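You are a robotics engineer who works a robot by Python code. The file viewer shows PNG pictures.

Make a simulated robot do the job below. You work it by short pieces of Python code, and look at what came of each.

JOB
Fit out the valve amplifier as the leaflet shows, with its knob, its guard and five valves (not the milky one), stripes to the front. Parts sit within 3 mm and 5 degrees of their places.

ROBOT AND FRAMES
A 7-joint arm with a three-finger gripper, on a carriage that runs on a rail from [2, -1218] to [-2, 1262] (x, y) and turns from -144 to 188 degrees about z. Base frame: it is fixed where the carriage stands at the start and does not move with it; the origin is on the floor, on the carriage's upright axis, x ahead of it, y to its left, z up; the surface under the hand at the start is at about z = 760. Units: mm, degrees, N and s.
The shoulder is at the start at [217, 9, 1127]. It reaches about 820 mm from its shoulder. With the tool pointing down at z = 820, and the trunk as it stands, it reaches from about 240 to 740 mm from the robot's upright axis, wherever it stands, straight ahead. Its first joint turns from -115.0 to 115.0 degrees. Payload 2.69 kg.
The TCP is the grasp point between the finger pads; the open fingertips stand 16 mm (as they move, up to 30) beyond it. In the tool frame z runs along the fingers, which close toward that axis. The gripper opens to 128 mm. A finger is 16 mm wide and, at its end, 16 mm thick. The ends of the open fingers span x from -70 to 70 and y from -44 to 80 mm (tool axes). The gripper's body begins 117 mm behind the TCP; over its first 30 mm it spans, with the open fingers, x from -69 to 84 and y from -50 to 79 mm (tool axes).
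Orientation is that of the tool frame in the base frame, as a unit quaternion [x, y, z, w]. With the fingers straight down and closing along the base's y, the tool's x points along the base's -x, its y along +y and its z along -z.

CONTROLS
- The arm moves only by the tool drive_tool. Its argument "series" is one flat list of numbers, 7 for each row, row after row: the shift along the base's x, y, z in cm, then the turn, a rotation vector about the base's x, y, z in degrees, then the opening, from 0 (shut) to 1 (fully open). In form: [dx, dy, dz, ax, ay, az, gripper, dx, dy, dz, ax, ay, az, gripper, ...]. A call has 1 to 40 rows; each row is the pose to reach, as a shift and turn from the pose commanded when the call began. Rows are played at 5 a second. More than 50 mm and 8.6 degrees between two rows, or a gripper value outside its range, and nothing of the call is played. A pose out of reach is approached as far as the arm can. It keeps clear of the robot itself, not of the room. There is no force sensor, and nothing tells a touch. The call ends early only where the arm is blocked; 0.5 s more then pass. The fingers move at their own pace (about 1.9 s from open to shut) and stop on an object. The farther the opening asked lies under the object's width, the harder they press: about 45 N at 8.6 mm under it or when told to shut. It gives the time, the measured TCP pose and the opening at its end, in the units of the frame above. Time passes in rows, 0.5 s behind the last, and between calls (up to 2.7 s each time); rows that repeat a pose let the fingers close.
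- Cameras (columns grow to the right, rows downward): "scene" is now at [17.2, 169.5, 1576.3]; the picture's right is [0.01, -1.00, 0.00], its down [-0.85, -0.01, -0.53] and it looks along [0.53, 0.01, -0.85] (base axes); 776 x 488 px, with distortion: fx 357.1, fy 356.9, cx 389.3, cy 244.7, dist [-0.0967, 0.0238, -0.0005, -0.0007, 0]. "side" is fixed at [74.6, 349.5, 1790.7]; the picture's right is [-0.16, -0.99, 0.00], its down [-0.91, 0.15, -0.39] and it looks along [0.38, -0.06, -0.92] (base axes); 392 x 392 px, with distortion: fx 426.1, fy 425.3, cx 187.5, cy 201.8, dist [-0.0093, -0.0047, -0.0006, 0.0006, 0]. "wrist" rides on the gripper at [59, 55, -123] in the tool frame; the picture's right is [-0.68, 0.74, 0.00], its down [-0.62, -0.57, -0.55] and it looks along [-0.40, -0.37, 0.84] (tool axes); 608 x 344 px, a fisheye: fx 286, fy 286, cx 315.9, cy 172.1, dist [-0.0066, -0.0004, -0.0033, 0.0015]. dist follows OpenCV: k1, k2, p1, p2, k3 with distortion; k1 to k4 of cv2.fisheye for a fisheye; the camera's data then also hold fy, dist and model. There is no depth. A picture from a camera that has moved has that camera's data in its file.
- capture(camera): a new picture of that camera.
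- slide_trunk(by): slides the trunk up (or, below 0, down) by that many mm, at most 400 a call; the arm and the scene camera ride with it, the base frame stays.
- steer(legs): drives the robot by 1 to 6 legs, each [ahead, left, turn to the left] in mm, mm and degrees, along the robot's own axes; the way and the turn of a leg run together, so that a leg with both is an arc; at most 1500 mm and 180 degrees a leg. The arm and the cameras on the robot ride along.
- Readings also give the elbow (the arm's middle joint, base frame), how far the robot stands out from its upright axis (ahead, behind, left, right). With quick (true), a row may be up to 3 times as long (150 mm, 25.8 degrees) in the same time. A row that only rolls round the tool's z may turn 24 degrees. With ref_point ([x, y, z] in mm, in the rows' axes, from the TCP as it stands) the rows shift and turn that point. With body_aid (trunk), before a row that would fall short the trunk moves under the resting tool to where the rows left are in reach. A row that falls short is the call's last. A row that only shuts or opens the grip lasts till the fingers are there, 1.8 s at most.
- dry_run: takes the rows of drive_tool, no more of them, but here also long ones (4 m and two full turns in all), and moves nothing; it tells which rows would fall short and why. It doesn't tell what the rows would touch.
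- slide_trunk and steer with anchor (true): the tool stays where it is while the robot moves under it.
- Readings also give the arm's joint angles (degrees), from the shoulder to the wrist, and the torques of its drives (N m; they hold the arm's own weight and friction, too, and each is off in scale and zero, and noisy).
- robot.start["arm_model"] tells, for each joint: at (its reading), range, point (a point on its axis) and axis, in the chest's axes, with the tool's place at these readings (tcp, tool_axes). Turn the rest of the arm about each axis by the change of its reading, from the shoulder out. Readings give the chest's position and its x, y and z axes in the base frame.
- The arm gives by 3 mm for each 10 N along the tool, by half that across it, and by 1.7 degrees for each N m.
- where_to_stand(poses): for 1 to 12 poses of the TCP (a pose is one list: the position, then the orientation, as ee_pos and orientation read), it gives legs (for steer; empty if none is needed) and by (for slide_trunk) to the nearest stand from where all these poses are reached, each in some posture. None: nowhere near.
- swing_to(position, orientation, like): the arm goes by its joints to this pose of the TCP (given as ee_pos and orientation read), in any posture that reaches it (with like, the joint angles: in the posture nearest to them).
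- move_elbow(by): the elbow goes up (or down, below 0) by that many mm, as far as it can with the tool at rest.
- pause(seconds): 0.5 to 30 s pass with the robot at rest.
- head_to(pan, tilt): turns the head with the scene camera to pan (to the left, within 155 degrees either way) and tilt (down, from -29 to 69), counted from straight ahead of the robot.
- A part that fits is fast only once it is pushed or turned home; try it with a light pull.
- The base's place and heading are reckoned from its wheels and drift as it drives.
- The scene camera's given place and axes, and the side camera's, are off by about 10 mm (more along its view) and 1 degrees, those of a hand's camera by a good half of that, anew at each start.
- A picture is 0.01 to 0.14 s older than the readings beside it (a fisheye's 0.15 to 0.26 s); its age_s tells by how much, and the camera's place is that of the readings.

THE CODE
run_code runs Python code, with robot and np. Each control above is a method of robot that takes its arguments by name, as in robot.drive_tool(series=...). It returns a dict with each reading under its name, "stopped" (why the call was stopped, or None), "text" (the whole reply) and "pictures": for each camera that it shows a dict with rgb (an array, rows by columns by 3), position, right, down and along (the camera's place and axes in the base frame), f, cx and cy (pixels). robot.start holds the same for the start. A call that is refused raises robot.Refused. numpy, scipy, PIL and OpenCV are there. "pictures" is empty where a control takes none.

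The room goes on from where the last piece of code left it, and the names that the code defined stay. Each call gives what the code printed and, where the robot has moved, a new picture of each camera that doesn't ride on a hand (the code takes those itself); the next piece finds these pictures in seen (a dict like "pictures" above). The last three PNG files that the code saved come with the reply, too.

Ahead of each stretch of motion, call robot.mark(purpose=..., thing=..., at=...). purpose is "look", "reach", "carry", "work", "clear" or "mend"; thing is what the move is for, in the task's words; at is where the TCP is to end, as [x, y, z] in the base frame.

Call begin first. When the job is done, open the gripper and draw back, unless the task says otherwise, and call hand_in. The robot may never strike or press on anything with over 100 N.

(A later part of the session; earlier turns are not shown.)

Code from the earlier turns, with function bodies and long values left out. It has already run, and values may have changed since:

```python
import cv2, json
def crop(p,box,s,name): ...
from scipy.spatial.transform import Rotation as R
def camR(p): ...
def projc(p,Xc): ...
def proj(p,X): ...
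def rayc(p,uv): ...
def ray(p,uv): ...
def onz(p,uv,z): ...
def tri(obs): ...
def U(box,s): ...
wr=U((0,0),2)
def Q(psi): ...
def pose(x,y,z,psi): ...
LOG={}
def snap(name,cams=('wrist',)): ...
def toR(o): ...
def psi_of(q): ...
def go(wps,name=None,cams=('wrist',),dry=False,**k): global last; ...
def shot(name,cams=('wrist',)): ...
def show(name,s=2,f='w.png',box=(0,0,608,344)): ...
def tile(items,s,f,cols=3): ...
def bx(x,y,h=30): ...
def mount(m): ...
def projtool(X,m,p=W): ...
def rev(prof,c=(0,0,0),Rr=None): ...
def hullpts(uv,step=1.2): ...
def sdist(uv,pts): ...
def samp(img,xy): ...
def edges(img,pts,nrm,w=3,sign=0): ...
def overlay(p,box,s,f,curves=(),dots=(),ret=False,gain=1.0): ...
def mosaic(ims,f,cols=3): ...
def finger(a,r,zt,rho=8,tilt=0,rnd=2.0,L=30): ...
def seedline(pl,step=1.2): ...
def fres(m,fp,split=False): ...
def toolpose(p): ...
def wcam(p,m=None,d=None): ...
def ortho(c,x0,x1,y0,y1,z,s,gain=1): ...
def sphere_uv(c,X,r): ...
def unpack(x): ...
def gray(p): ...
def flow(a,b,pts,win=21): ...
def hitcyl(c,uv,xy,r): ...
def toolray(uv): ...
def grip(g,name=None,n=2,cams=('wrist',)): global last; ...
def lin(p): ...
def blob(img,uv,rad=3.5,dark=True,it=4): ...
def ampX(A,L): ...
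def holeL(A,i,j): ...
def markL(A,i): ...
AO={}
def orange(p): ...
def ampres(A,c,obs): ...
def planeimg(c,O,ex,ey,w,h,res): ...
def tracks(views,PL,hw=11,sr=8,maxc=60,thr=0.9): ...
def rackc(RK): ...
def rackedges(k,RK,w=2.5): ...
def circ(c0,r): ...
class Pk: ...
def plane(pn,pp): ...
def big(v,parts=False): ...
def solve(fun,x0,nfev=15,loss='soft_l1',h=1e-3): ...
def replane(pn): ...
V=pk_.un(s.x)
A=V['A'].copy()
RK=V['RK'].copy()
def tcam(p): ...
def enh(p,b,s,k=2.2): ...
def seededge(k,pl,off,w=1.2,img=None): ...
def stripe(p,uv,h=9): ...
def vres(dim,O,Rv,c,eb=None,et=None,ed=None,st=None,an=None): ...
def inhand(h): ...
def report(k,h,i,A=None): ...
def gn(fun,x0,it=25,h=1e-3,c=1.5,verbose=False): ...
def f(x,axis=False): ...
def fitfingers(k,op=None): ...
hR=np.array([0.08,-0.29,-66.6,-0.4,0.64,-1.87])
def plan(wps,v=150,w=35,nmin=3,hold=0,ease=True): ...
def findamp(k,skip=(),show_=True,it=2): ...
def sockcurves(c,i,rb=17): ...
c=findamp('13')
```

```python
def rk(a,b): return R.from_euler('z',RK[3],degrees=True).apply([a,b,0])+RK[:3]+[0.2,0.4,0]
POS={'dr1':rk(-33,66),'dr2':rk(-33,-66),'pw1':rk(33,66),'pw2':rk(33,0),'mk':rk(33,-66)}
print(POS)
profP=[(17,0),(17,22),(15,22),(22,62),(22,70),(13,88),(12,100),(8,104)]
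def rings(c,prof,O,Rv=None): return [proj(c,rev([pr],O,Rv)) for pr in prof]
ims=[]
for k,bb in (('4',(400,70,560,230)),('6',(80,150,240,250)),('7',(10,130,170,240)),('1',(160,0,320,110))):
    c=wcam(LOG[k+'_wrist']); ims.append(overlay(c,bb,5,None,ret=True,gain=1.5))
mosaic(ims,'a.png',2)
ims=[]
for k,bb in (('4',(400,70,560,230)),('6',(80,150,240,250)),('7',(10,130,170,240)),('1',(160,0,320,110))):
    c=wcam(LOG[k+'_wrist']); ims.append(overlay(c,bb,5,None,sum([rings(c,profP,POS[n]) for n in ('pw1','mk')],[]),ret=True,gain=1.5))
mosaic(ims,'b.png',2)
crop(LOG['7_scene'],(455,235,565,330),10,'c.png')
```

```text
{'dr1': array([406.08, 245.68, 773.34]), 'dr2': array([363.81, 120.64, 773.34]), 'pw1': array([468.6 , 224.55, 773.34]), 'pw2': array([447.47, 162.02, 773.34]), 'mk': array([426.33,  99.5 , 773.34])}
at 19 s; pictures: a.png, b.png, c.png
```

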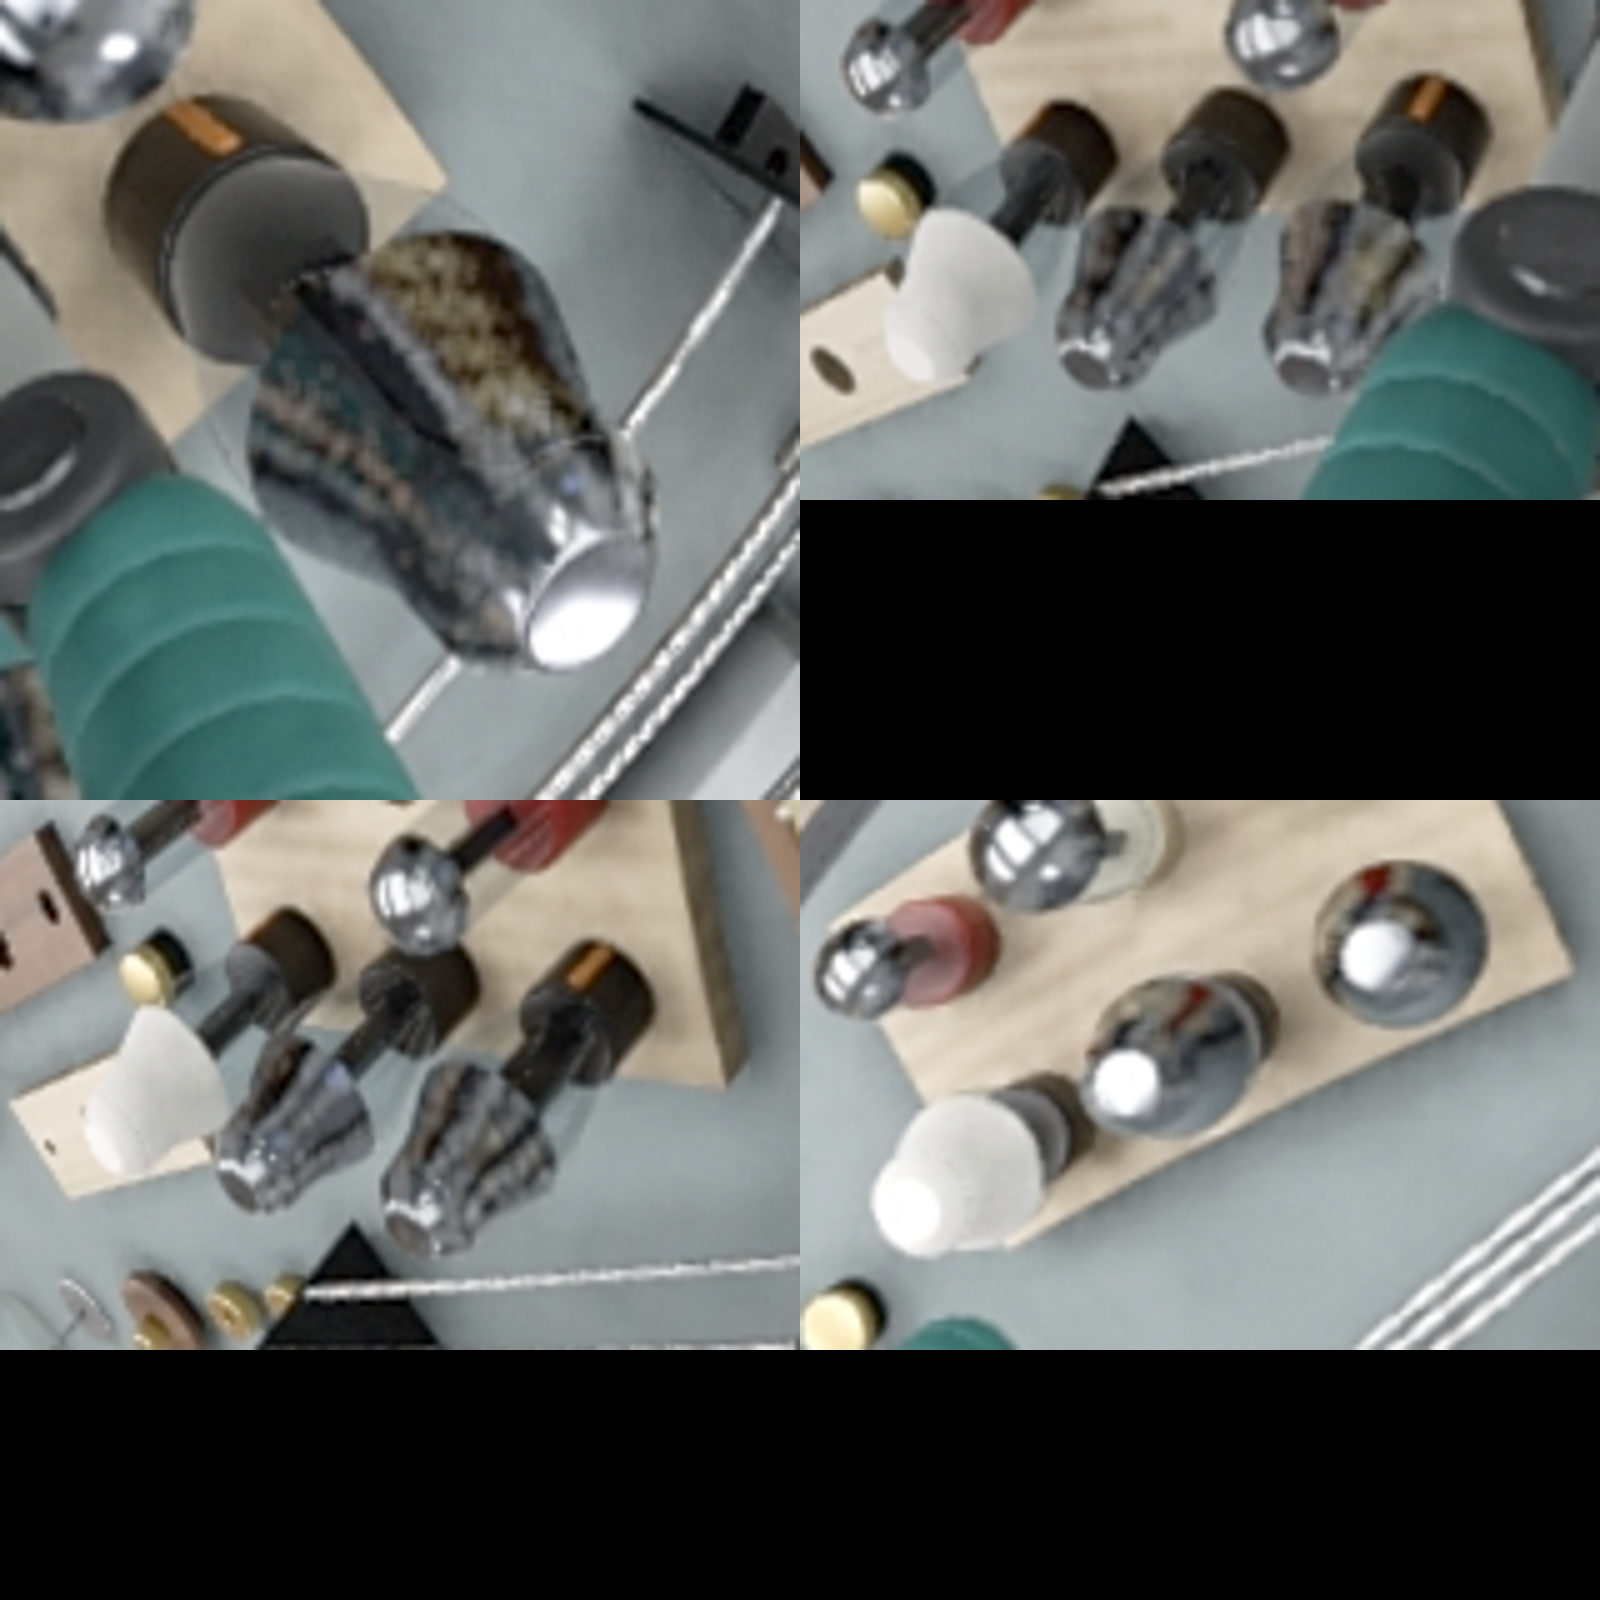

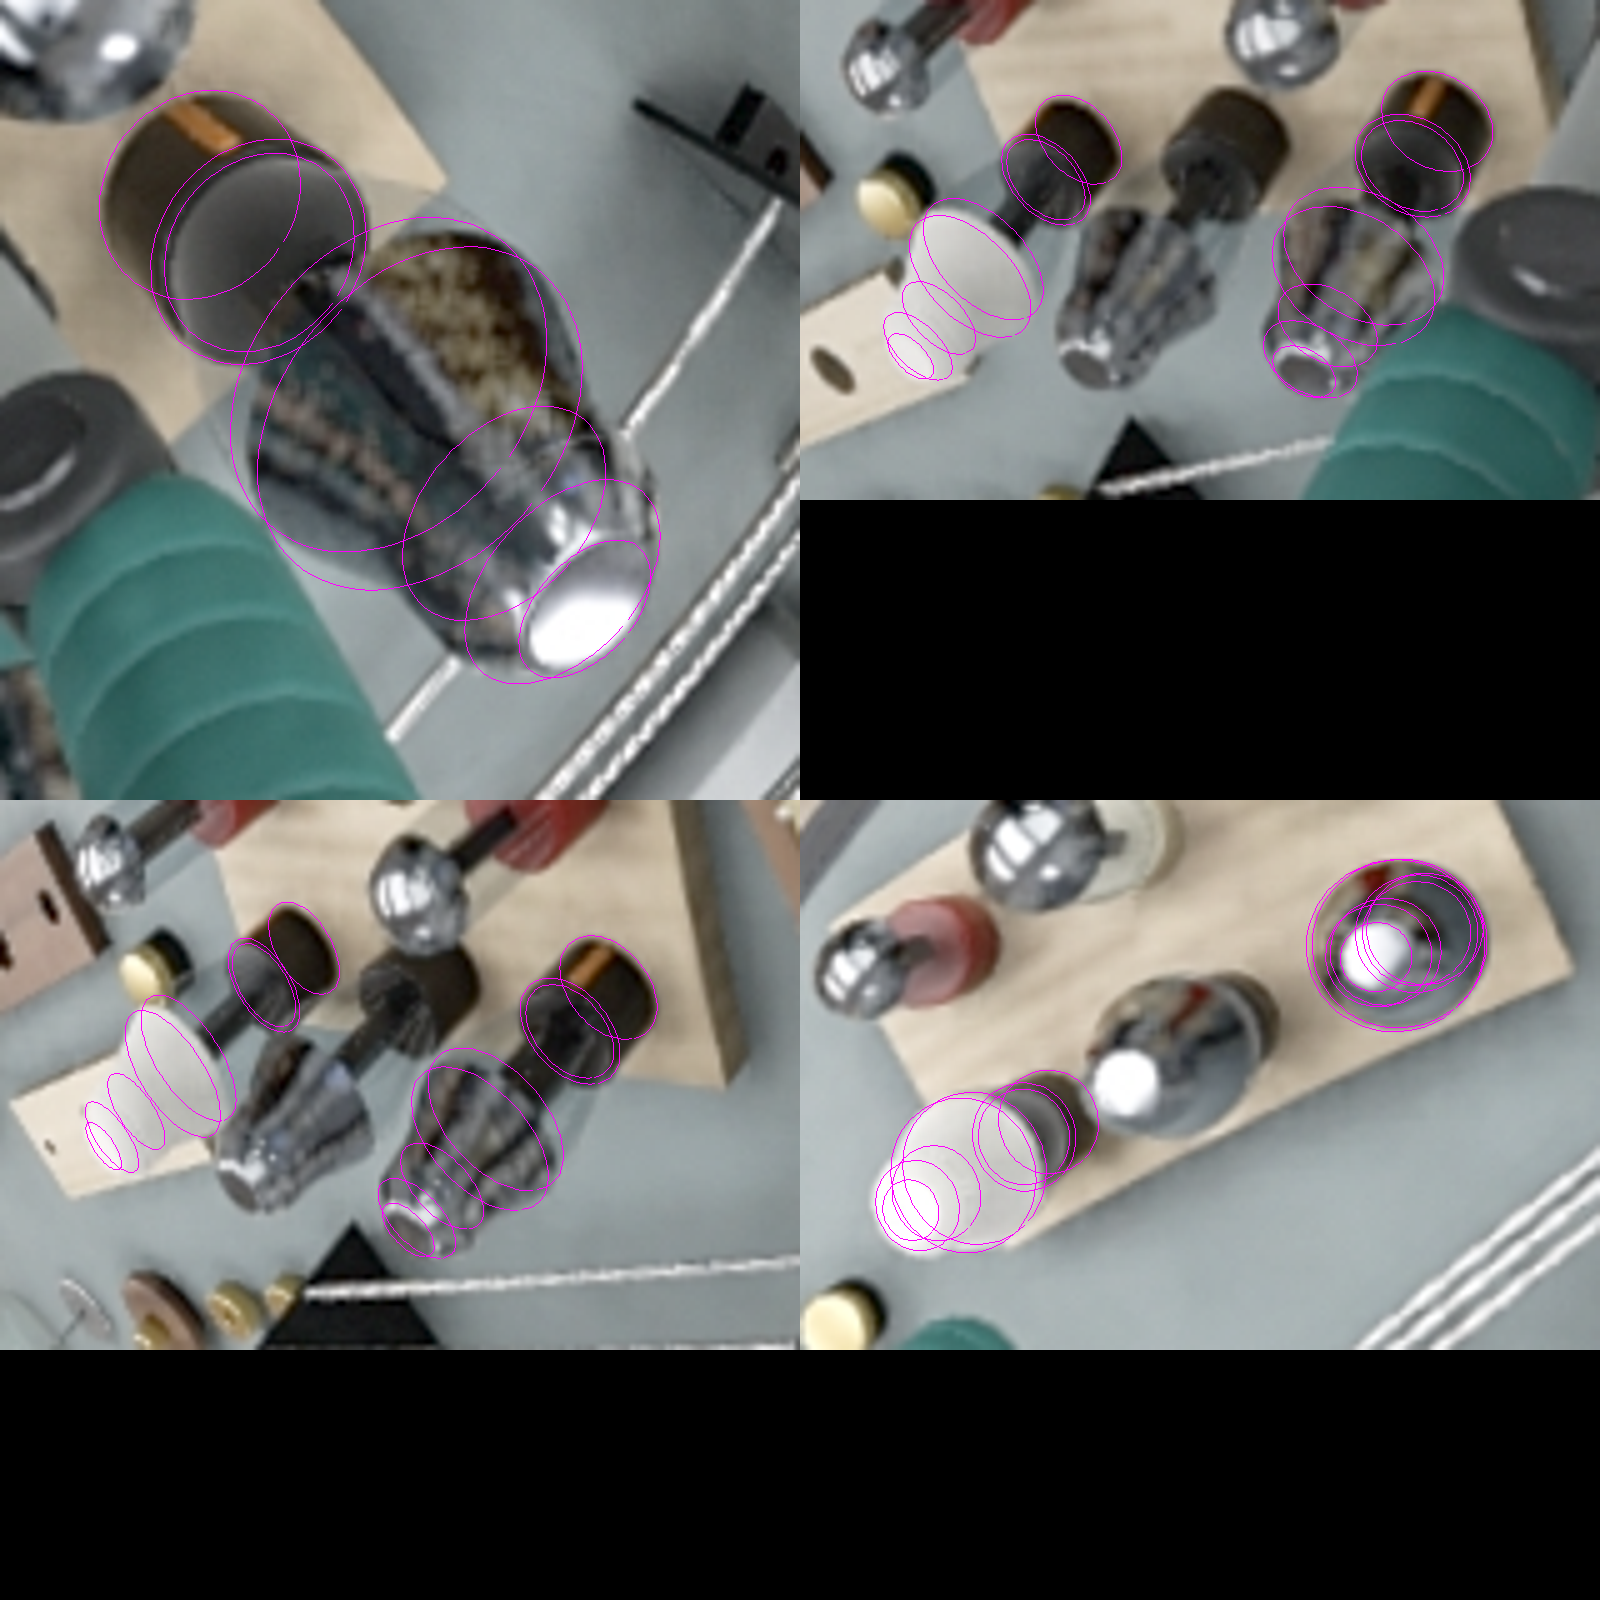

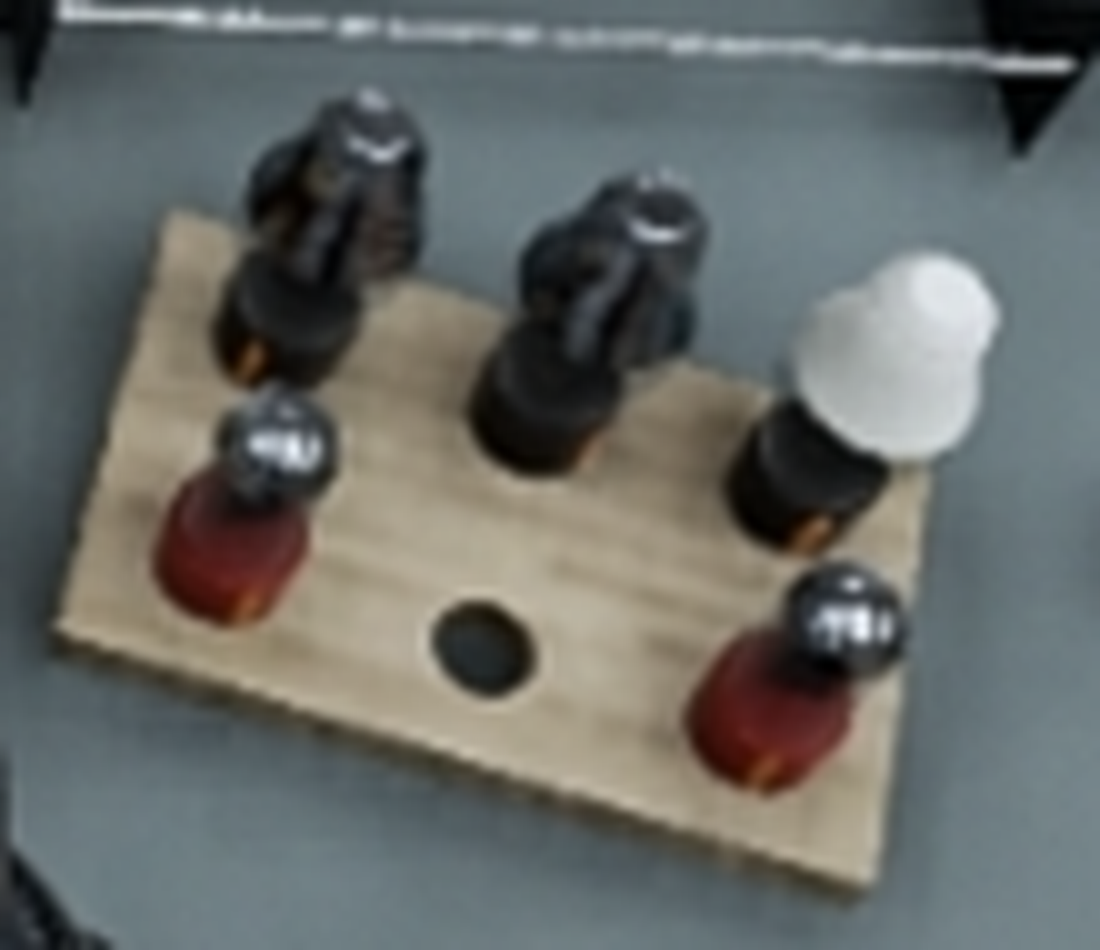

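```python
def adj(p,d):
    q=dict(p); C_=camR(p)@R.from_rotvec(np.radians(d[3:6])).as_matrix().T; q.update(position=p['position']+d[:3],right=C_[0],down=C_[1],along=C_[2]); return q
uc=U((455,235),10); cr=rackc(RK)
u8=U((300,170),7)
obs=[(cr[1],uc(60,630)),(cr[2],uc(170,207)),(cr[0],uc(868,880)),((384.8,183,773.3),uc(485,648)),(V['Sdr1'][:3],uc(278,445)),(V['Sdr2'][:3],uc(846,620)),((549.4,279.7,759),uc(24,103)),((537.9,7,759),uc(1020,158))]
p=LOG['7_scene']; g=lin(p).mean(2)
for i,q in ((2,(329,275.5)),(1,(351,276))):
    pass
def socketcentre(p,q):
    g=gray(p).astype(float); x0,y0=int(round(q[0])),int(round(q[1])); P_=p['rgb'][y0-9:y0+10,x0-10:x0+11,2].astype(float); w=np.clip((P_-150)/40,0,1); w=np.maximum(w,cv2.morphologyEx(w,cv2.MORPH_CLOSE,np.ones((5,5)))); Y,X_=np.mgrid[y0-9:y0+10,x0-10:x0+11]; return np.array([(w*X_).sum(),(w*Y).sum()])/w.sum()
for i,q in ((2,(329,275)),(1,(351,276))): obs.append((ampX(A,[0,i*A[4],0])[0],socketcentre(p,q)))
for n,q in (('n2',(602,240)),('hC',(641,275)),('hE',(653,308)),('hD',(602,307))):
    uv,_=blob(g,q,2.2); obs.append((V['X'+n],uv))
f=lambda d:np.r_[np.concatenate([(proj(adj(p,d),X_)[0]-uv)/0.4 for X_,uv in obs]),d[:3]/10,d[3:]/1]
dS,sd,r=gn(f,np.zeros(6)); print(dS,r*0.4)
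cs=adj(p,dS)
for n,q in (('dr1',(246,606)),('dr2',(763,772)),('pw1',(251,360)),('pw2',(588,452)),('mk',(812,533))): print(n,hitcyl(cs,uc(*q),POS[n],17))
c4=wcam(LOG['4_wrist']); print(hitcyl(c4,wr(722,84),POS['dr1'],17),hitcyl(c4,wr(882,191),POS['pw1'],17))
```

```text
[  6.13   9.42 -17.15  -0.5   -0.9    0.63] [-0.22 -0.17  0.29  0.32  0.89  0.76 -0.    0.03 -0.13  0.35 -0.13 -0.21  0.16  0.05 -0.03  0.24 -0.04 -0.78 -0.    0.08  0.19 -0.08  0.54 -0.54 -0.58 -0.5
 -0.43  0.15  0.25  0.38 -0.69 -0.2  -0.36  0.25]
dr1 (np.float64(185.15641642593366), np.float64(786.0378849002207))
dr2 (np.float64(163.27850017948975), np.float64(786.9669062838267))
pw1 (np.float64(139.02655276276175), np.float64(787.5181495646115))
pw2 (np.float64(211.96604260313148), np.float64(784.5720053382958))
mk (np.float64(171.255845554589), np.float64(788.597905992576))
(np.float64(185.02845635449583), np.float64(789.1392775498082)) (np.float64(139.62361854639414), np.float64(786.6642578688736))
at 19 s; pictures: none, as the robot has not moved
```

```python
robot.mark(purpose='clear',thing='rectifier valve',at=[415.8,497.5,965])
go([((415.8,497.5,893),31.9,46),((415.8,497.5,962),31.9,46)],name='14',v=130)
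robot.mark(purpose='reach',thing='driver valve',at=[406,246,830])
wp=[((413,440,965),36,44),((407,275,925),49,40),((405.8,245.6,885),50,40,110),((405.8,245.6,829.5),50,40,90)]
go(wp,name='15',v=200)
c=wcam(LOG['15_wrist']); print(c['tcp'])
overlay(c,(200,40,450,260),4,'a.png',rings(c,[(17,0),(17,22)],POS['dr1'])+[sphere_uv(c,V['Sdr1'][:3],14)]); show('14')
```

```text
14 rows 6 t 21.1 cmd [415.8 497.5 962. ] ee [416.0, 497.7, 963.9] d [0.2 0.2 1.9] ypr [31.91 -0.05  0.25] open 46.4
   joints [-60.5, 44.3, 18.3, 125.0, -10.8, 42.5, -26.7] tq [-0.08, -0.16, -10.72, -4.68, -0.03, 0.16, -0.36] chest [0.1, 280.0, 1149.8]
15 rows 14 t 24.3 cmd [405.8 245.6 829.5] ee [407.3, 246.6, 830.9] d [1.5 1.  1.4] ypr [50.05  0.   -0.  ] open 40.0
   joints [-45.6, 77.3, 42.2, 131.8, -0.5, 6.9, -84.6] tq [0.17, -0.05, -12.49, -1.57, 0.08, 0.11, -0.29] chest [0.3, 280.2, 1149.2]
[407.48 246.27 830.82]
at 24 s; pictures: scene, side, a.png, w.png
```

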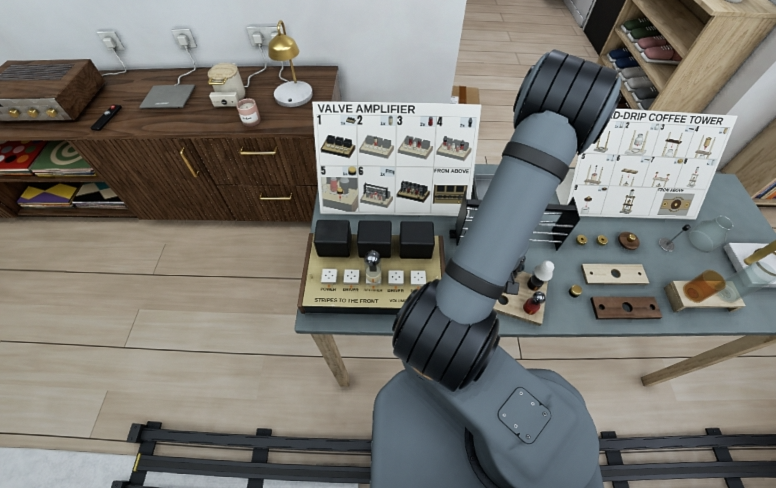

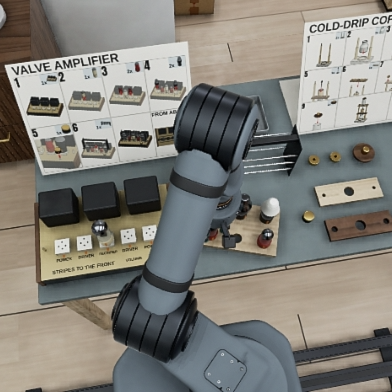

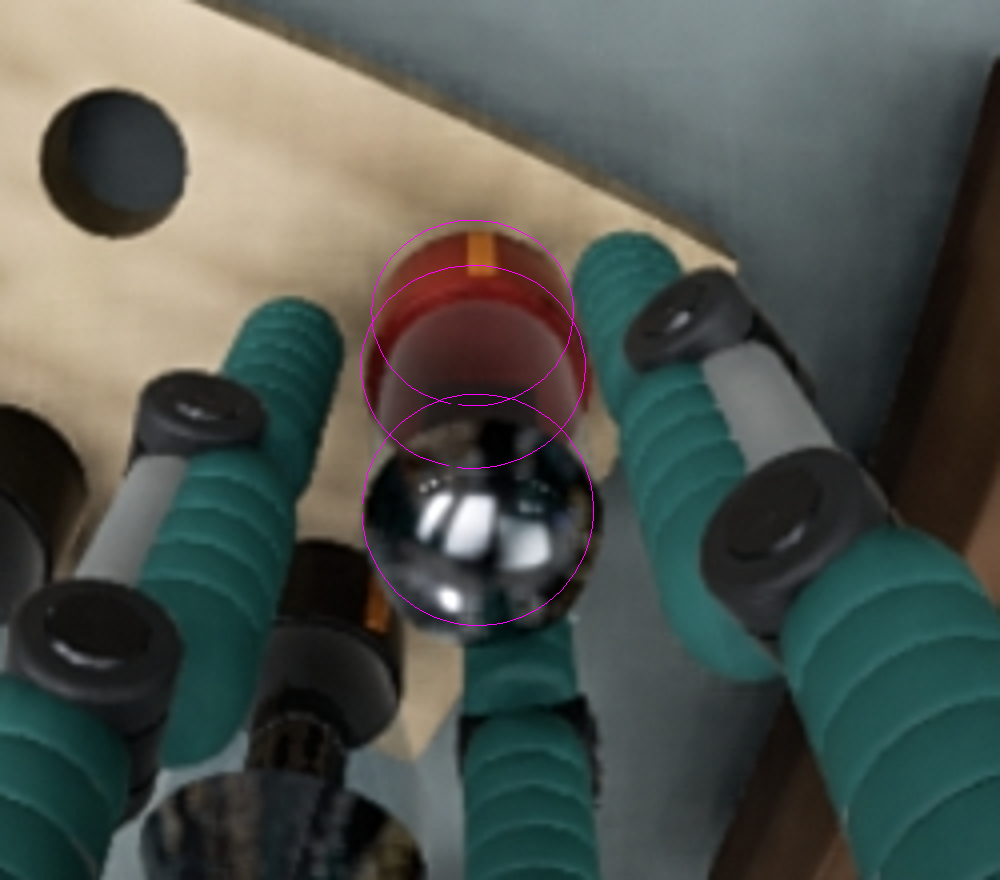

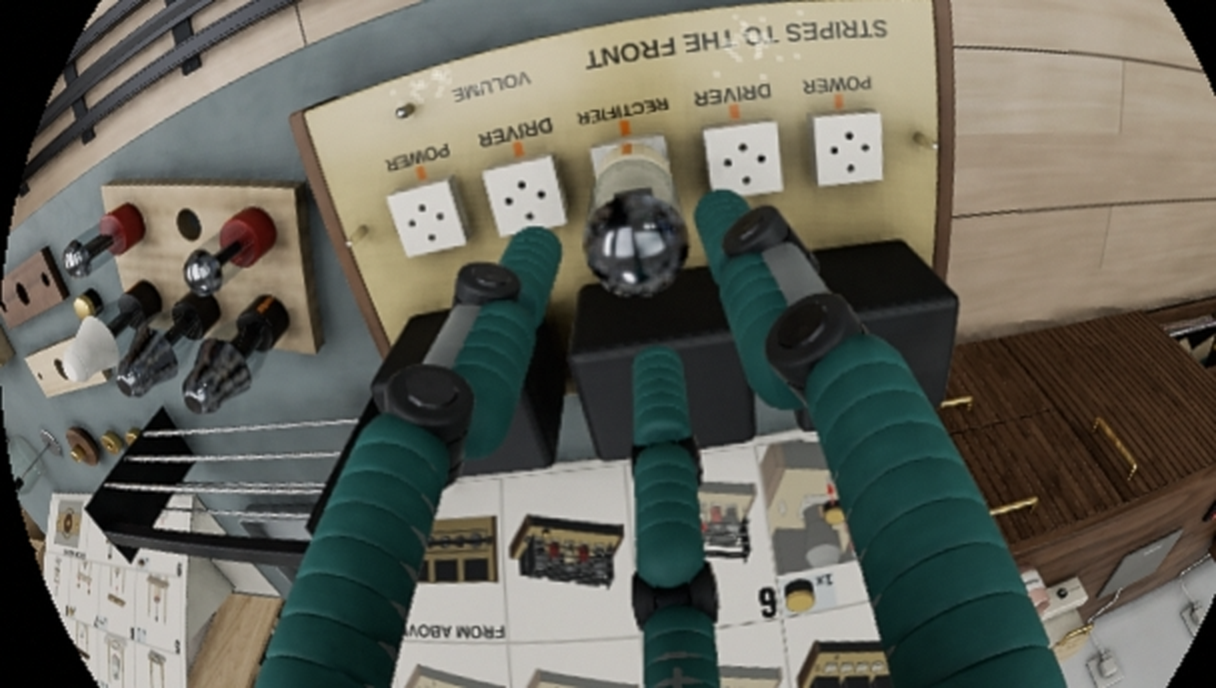

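```python
def teal(p):
    a=p['rgb'].astype(int); bad=((a[...,1]-a[...,0]>18)&(a[...,0]<85)).astype(np.uint8)
    return cv2.dilate(cv2.morphologyEx(bad,cv2.MORPH_OPEN,np.ones((4,4),np.uint8)),np.ones((5,5),np.uint8))>0
def notteal(p,e):
    t=teal(p); return ~t[np.clip(np.round(e[:,1]).astype(int),0,343),np.clip(np.round(e[:,0]).astype(int),0,607)]
c=tcam(LOG['15_wrist'])
print(stripe(LOG['15_wrist'],(320,103.5)))
overlay(c,(280,85,360,210),9,'a.png',gain=1.3)
```

```text
[317.43 109.62]
at 24 s; pictures: a.png
```

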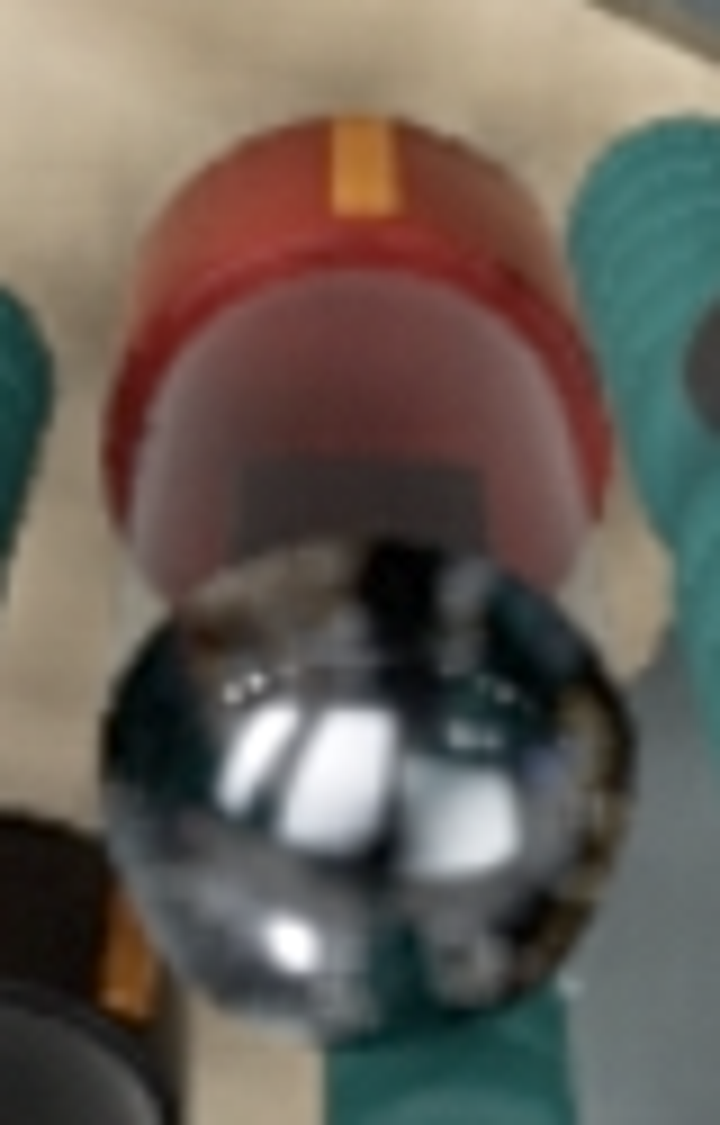

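```python
HOLES=[np.array([384.79,182.95,773.34])]
def findrack(k,holes=None,bases=(),verbose=True):
    p=LOG[k+'_wrist']; p['d']=np.zeros(6); img=p['rgb'].astype(float); holes=HOLES if holes is None else holes
    for w in (4,2):
        c=wcam(p); he=[]; be=[]
        for H_ in holes:
            pts,n=hullpts(proj(c,circ(H_,12.5)))
            if pts[:,1].min()<2: continue
            e,st=edges(img,pts,n,w,sign=1); O_=samp(img,e+2*n); ok=(st>25)&notteal(p,e)&(O_[:,0]-O_[:,2]>20)&(O_[:,0]>100)
            if ok.sum()>12: he.append((H_,e[ok]))
        re=[]; cs=rackc(RK)
        for i in range(4):
            a,b=cs[i],cs[(i+1)%4]; t=np.linspace(.02,.98,70)[:,None]; Xs=a+(b-a)*t
            nw=np.cross(b-a,[0,0,1]); nw/=np.linalg.norm(nw); nw*=np.sign(nw@(a-RK[:3])); side=nw@(c['position']-a)>0
            uv=proj(c,Xs); tt=np.gradient(uv,axis=0); tt/=np.linalg.norm(tt,axis=1)[:,None]; n=np.c_[tt[:,1],-tt[:,0]]; n*=np.sign(((proj(c,Xs+nw)-uv)*n).sum(1))[:,None]
            e,st=edges(img,uv,n,w if not side else min(w,2.5),sign=-1); I=samp(img,e-2.5*n);O_=samp(img,e+2*n)
            ok=(I[:,0]-I[:,2]>25)&(I[:,0]>110)&(I[:,1]>90)&(uv[:,1]>4)&(uv[:,1]<340)&(uv[:,0]>4)&notteal(p,e)&(st>12)
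            ok&=((O_[:,0]-O_[:,2]>12)&(O_[:,0]>50)) if side else ((abs(O_[:,0]-O_[:,2])<18)&(O_[:,0]>60)&(O_[:,0]<170))
            if side and (nw@(c['position']-a))<25: continue
            if ok.sum()>3: re.append((i,e[ok]))
        def f(d):
            c=wcam(p,d=d); r=[d/np.array([.8,.8,.8,.15,.15,.15])]
            for H_,e in he: r.append(sdist(proj(c,circ(H_,12.5)),e)/0.8)
            for i,e in re:
                n=np.cross(cs[i]-c['position'],cs[(i+1)%4]-c['position']); n/=np.linalg.norm(n); r.append(ray(c,e)@n*286/0.9)
            return np.concatenate(r)
        d,sd,r=gn(f,p['d']); p['d']=d
    c=wcam(p); print(k,'rack d',d,'sd',sd[:3],'n',[len(e) for _,e in he],[(i,len(e)) for i,e in re],'med',np.median(abs(r[6:])).round(2),'tcp',c['tcp'],'cmd',p['cmd'])
    return c,[e for _,e in he+re]
c,es=findrack('15')
p=LOG['15_wrist']; img=p['rgb'].astype(float); ud=U((280,85),9)
def se(pl,w=1.5,u=ud,img=img,sign=0):
    pts,n=seedline([u(*q) for q in pl],1.0); return edges(img,pts,n,w,sign)[0]
eb=np.vstack([se([(108,440),(125,340),(150,240),(200,170),(270,128),(320,117)]),se([(410,120),(470,150),(530,205),(555,260)]),se([(590,370),(608,430)])])
et=np.vstack([se([(105,470),(118,530)]),se([(610,470),(600,520)])])
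ed=np.vstack([se([(170,615),(125,670),(102,740),(105,810)]),se([(190,970),(250,1020),(310,1040)]),se([(560,980),(600,905),(628,820),(632,740),(605,660),(555,590)])])
def stripeD(p,uv,h=9):
    a=p['rgb'].astype(float); g=a[...,1]-a[...,2]; x0,y0=int(round(uv[0])),int(round(uv[1])); Y,X_=np.mgrid[y0-h:y0+h+1,x0-h:x0+h+1]; P_=g[y0-h:y0+h+1,x0-h:x0+h+1]
    lo=np.percentile(P_,40); pkv=np.percentile(P_,96); w=np.clip((P_-lo)/(pkv-lo),0,1); w=np.clip((w-0.35)/0.4,0,1); return np.array([(w*X_).sum(),(w*Y).sum()])/w.sum()
st=stripeD(p,ud(365,165)); an=(ud(238,458),ud(483,464)); print(st,ud(365,165))
def f(x):
    dim=x[:8]; O=x[8:11]; Rv=R.from_euler('z',x[11],degrees=True).as_matrix()
    return np.r_[vres(dim,O,Rv,c,eb,et,ed,st,an),(O[2]-RK[2])/0.3,(dim[6]-2.1)/1,(dim[1]-22)/1,(dim[2]-62)/2,(dim[7]-26)/3]
x,sd,r=gn(f,np.r_[17,22,62,14,11.6,7,2.1,26,POS['dr1'],5]); print(x,sd); dimD=x[:8].copy(); print('valve - tcp',x[8:11]-c['tcp'])
overlay(c,(200,20,450,260),4,'a.png',rings(c,[(x[0],0),(x[0],x[1])],x[8:11])+[sphere_uv(c,x[8:11]+[0,0,x[2]],x[3])],[eb,et,ed,st]+es)
```

```text
15 rack d [-0.56 -0.78 -2.22  0.02  0.13 -0.14] sd [0.15 0.14 0.36] n [96] [(0, 61), (1, 8), (2, 13), (3, 32)] med 0.31 tcp [406.91 245.49 828.6 ] cmd [405.8 245.6 829.5]
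[319.76 103.05] [320.11 102.89]
[ 16.81  23.28  61.85  14.14  12.43   7.9    2.11  27.17 406.14 245.84 773.35   6.99] [0.1  0.91 0.35 0.08 0.37 0.16 0.81 1.71 0.2  0.06 0.3  0.32]
valve - tcp [ -0.77   0.35 -55.24]
at 24 s; pictures: a.png
```

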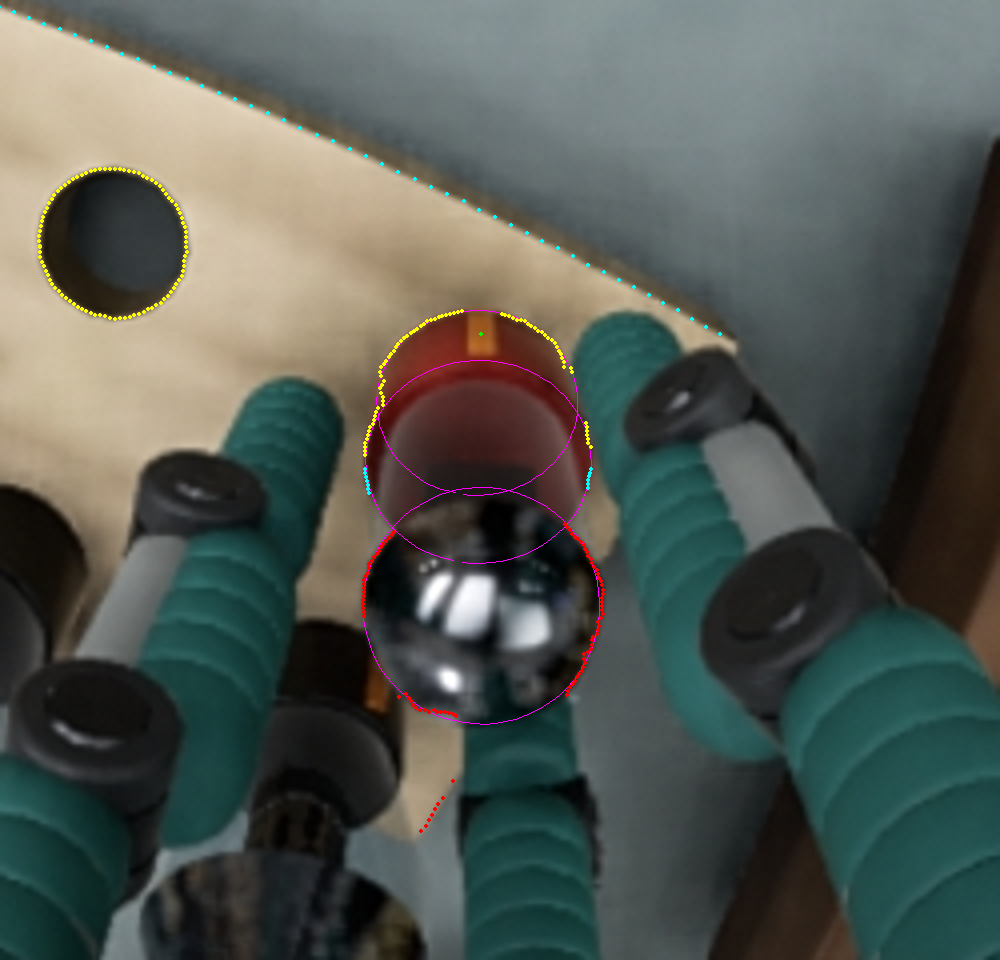

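```python
grip(21.5,'16',n=1)
robot.mark(purpose='carry',thing='driver valve',at=[416,445.5,897])
wp=[((405.8,245.6,862),50,21.5,80),((407,262,908),49.5,21.5),((412,360,928),46,21.5),((415.8,436,915),43.3,21.5),((416,445.3,897),43,21.5,70)]
go(wp,name='17',v=170)
c=findamp('17',skip=(0,-1))
overlay(c,(150,20,500,220),4,'a.png',sockcurves(c,-1)[:1],[np.array([o[3] for o in AO['17']])])
tile([(LOG[k+'_wrist'],(280,85,360,210)) for k in ('15','16','17')],6,'b.png')
```

```text
grip 21.5 -> 28.5 ee [406.9, 246.9, 830.8] None tq [-0.56, 0.31, -12.57, -1.87, 0.09, 0.05, -0.4]
17 rows 13 t 27.9 cmd [416.  445.3 897. ] ee [414.9, 446.7, 897.7] d [-1.1  1.4  0.7] ypr [43.28  0.04  0.11] open 28.5
   joints [-64.1, 59.4, 28.8, 129.3, -5.8, 25.3, -45.5] tq [-1.56, 0.17, -12.07, -2.96, 0.12, 0.01, -0.28] chest [-0.6, 279.9, 1145.2]
17 n 17 holes 12 d [ 0.83 -0.5  -0.53  0.11  0.02 -0.05] rms 0.57
at 28 s; pictures: scene, side, a.png, b.png
```

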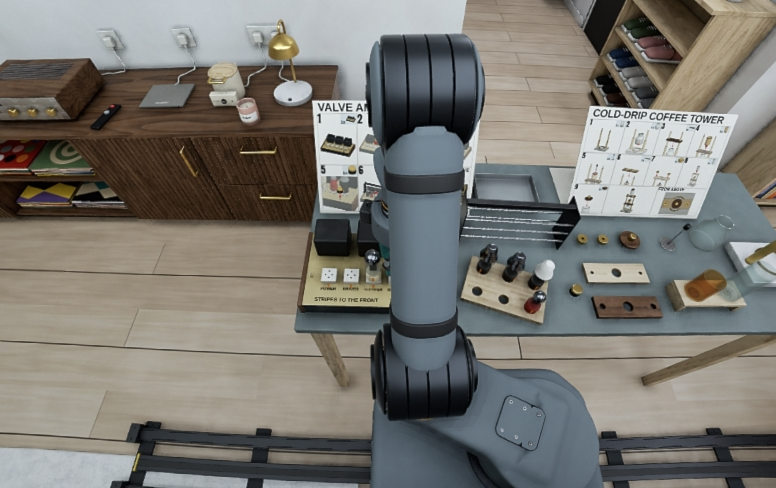

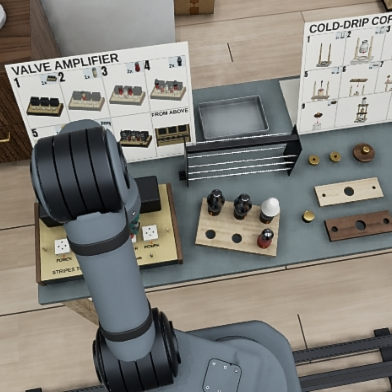

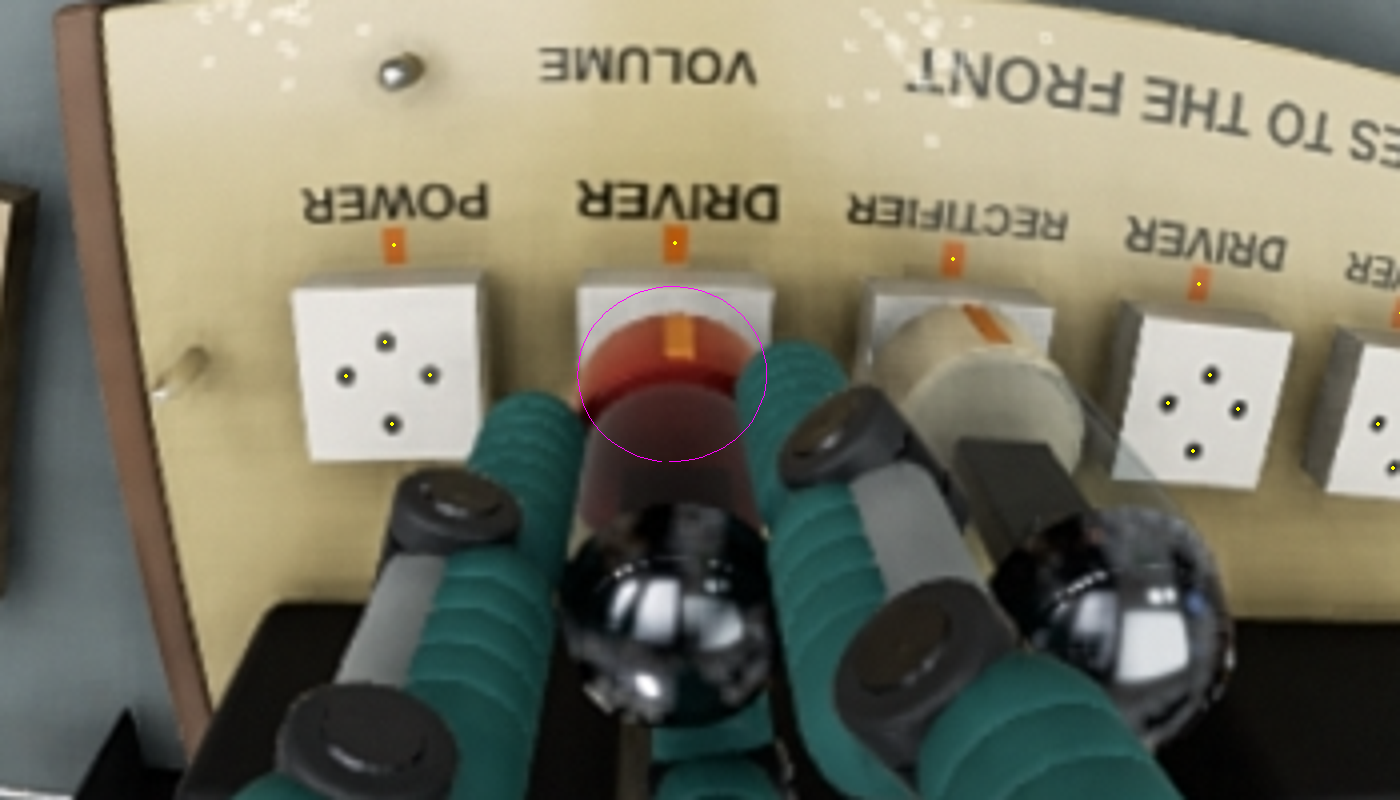

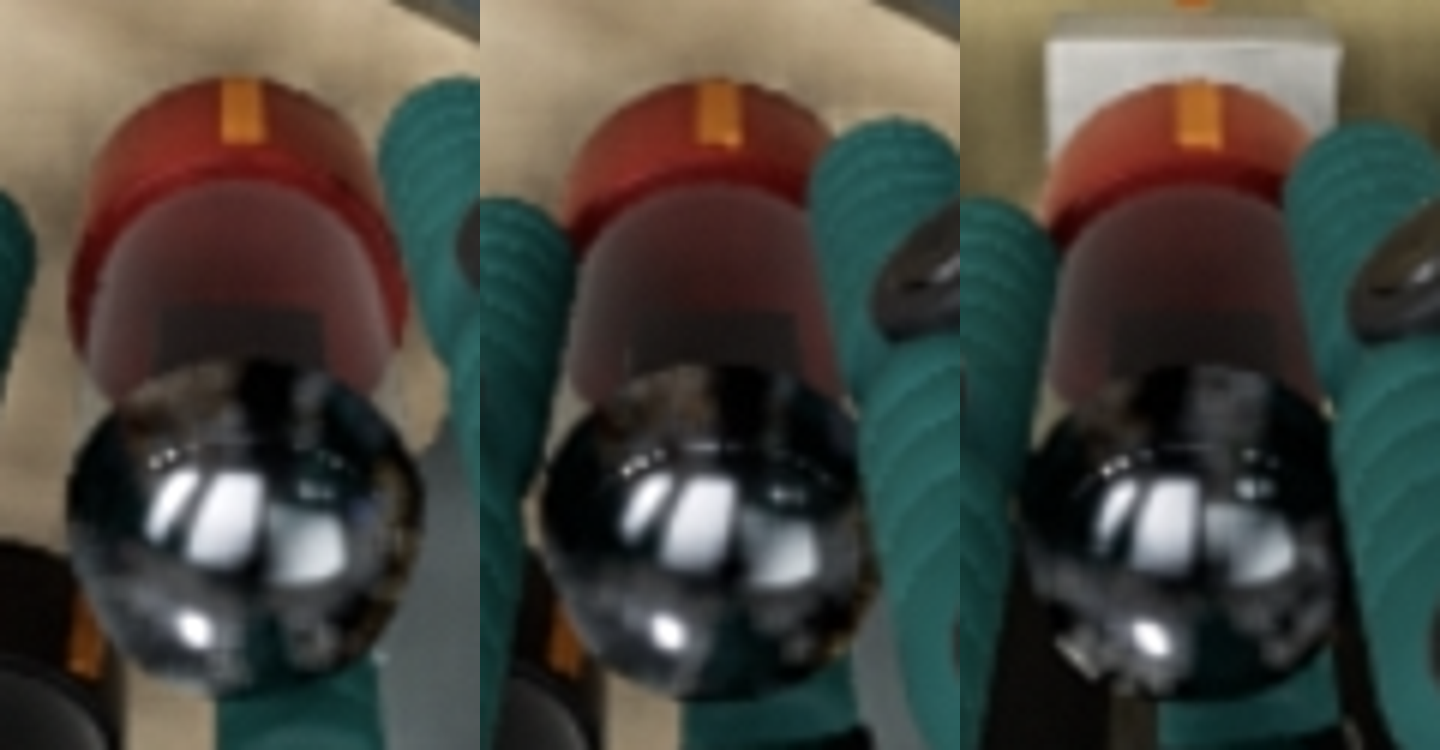

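```python
def fithand(k,dim,h0,zc,stf,an=None,dome=True,f='a.png',box=(270,85,370,215),zs=0.6,extra=None):
    p=LOG[k+'_wrist']; c=tcam(p); img=p['rgb'].astype(float); h=np.array(h0,float)
    for w in (3,1.5):
        O,Rv=inhand(h); q=proj(c,O+Rv@[-dim[0]-0.3,0,dim[4]])[0]; st=stf(p,stf(p,q))
        pts,n=hullpts(proj(c,rev([(dim[0],0),(dim[0],dim[1])],O,Rv)),1.0); ok=n[:,1]<-0.15
        eb,s_=edges(img,pts[ok],n[ok],w); qb=proj(c,O+Rv@[-dim[0],0,0])[0]; eb=eb[(s_>15)&notteal(p,eb)&(np.linalg.norm(eb-qb,axis=1)>5)]
        ed=None
        if dome:
            pts,n=hullpts(sphere_uv(c,O+Rv@[0,0,dim[2]],dim[3]),1.5); ok=n[:,1]>-0.75; ed,s_=edges(img,pts[ok],n[ok],min(w,2)); ed=ed[(s_>20)&notteal(p,ed)]
            if len(ed)<5: ed=None
        def fn(h):
            O,Rv=inhand(h); r=[vres(dim,O,Rv,c,eb,None,ed,st,an),(O+Rv@[0,0,zc])[:2]/0.3,[(h[2]-h0[2])/zs],h[3:5]/0.6]
            if extra is not None: r.append(extra(O,Rv,c))
            return np.concatenate(r)
        h,sd,r=gn(fn,h)
    O,Rv=inhand(h); print('inhand',h,'sd',sd,'stripe',st,'n',len(eb))
    overlay(c,box,7,f,rings(c,[(dim[0],0),(dim[0],dim[1])],O,Rv)+([sphere_uv(c,O+Rv@[0,0,dim[2]],dim[3])] if dome else []),[eb,st]+([ed] if ed is not None else []),gain=1.3)
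    return h
ub6=U((280,85),6)
hD=fithand('17',dimD,[0,0,-55.2,0,0,-13],40,stripeD,an=None)
report('17',hD,-1)
```

```text
inhand [ -0.35  -0.2  -55.31  -0.09   0.59 -14.07] sd [0.13 0.11 0.4  0.18 0.23 0.42] stripe [319.43 103.97] n 50
base-socket [-0.52  0.15 15.82] tips(12) [-0.65  0.19  3.82] rot [ 0.2   0.62 -0.86] tcp [416.16 445.67 896.66] tcp-cmd [ 0.16  0.37 -0.34]
at 28 s; pictures: a.png
```

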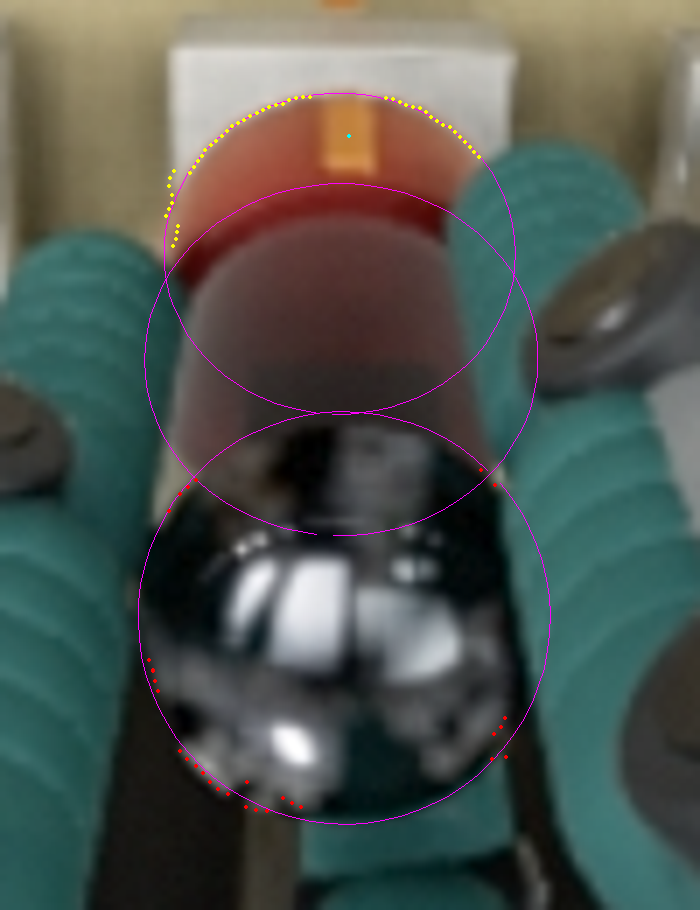

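```python
robot.mark(purpose='work',thing='driver valve',at=[416.5,445.2,881])
go([((416.5,445.15,894.5),43.7,21.5),((416.5,445.15,885),43.7,21.5)],name='18',v=25)
c=findamp('18',skip=(0,-1)); report('18',hD,-1); print(stripeD(LOG['18_wrist'],(319.4,104)))
```

```text
18 rows 5 t 29.2 cmd [416.5  445.15 885.  ] ee [417.6, 445.4, 888.6] d [1.1  0.25 3.6 ] ypr [43.69 -0.21  0.09] open 28.5
   joints [-64.3, 59.5, 30.6, 129.3, -5.5, 23.2, -45.1] tq [-1.03, -0.31, -10.03, -2.47, 0.23, 0.11, -0.35] chest [-1.0, 279.7, 1145.3]
18 n 17 holes 12 d [-1.05 -0.45 -0.84  0.17  0.03  0.08] rms 0.49
base-socket [0.22 0.05 6.52] tips(12) [ 0.13  0.09 -5.48] rot [ 0.2   0.46 -0.34] tcp [416.76 445.57 887.36] tcp-cmd [0.26 0.42 2.36]
[319.44 104.  ]
at 29 s; pictures: scene, side
```

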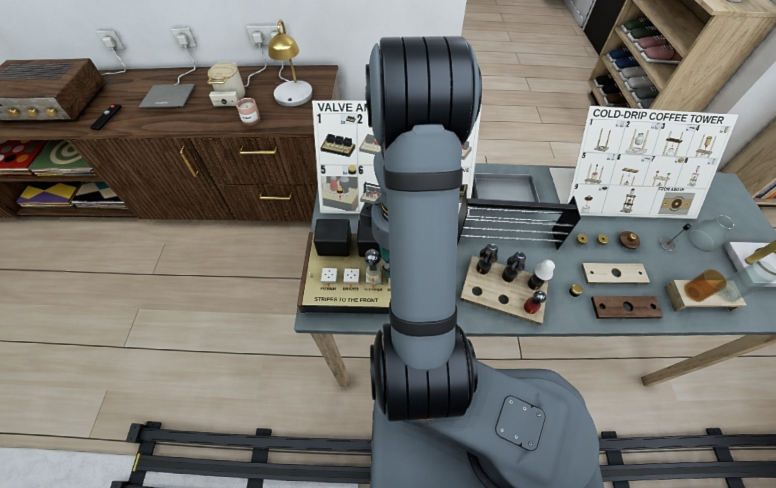

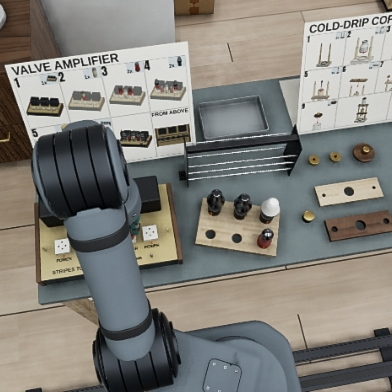

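```python
go([((416.5,445.15,871),43.7,21.5)],name='19',v=22)
c=findamp('19',skip=(0,-1)); report('19',hD,-1); print(stripeD(LOG['19_wrist'],(319.4,104)))
overlay(c,(230,60,420,200),6,'a.png',sockcurves(c,-1)[:1])
```

```text
19 rows 6 t 30.5 cmd [416.5  445.15 871.  ] ee [416.6, 446.4, 882.9] d [ 0.1   1.25 11.9 ] ypr [43.69 -0.28  0.23] open 28.5
   joints [-64.3, 59.7, 32.0, 129.3, -4.6, 21.3, -45.1] tq [0.13, -0.15, -3.08, 0.44, -0.01, 0.13, -0.42] chest [-2.6, 279.8, 1146.1]
19 n 17 holes 12 d [ 0.38 -1.04 -0.59  0.1   0.01 -0.02] rms 0.61
base-socket [0.18 0.21 0.21] tips(12) [  0.13   0.28 -11.79] rot [ 0.33  0.24 -0.42] tcp [416.5  445.61 881.06] tcp-cmd [ 0.    0.46 10.06]
[318.98 103.95]
at 31 s; pictures: scene, side, a.png
```

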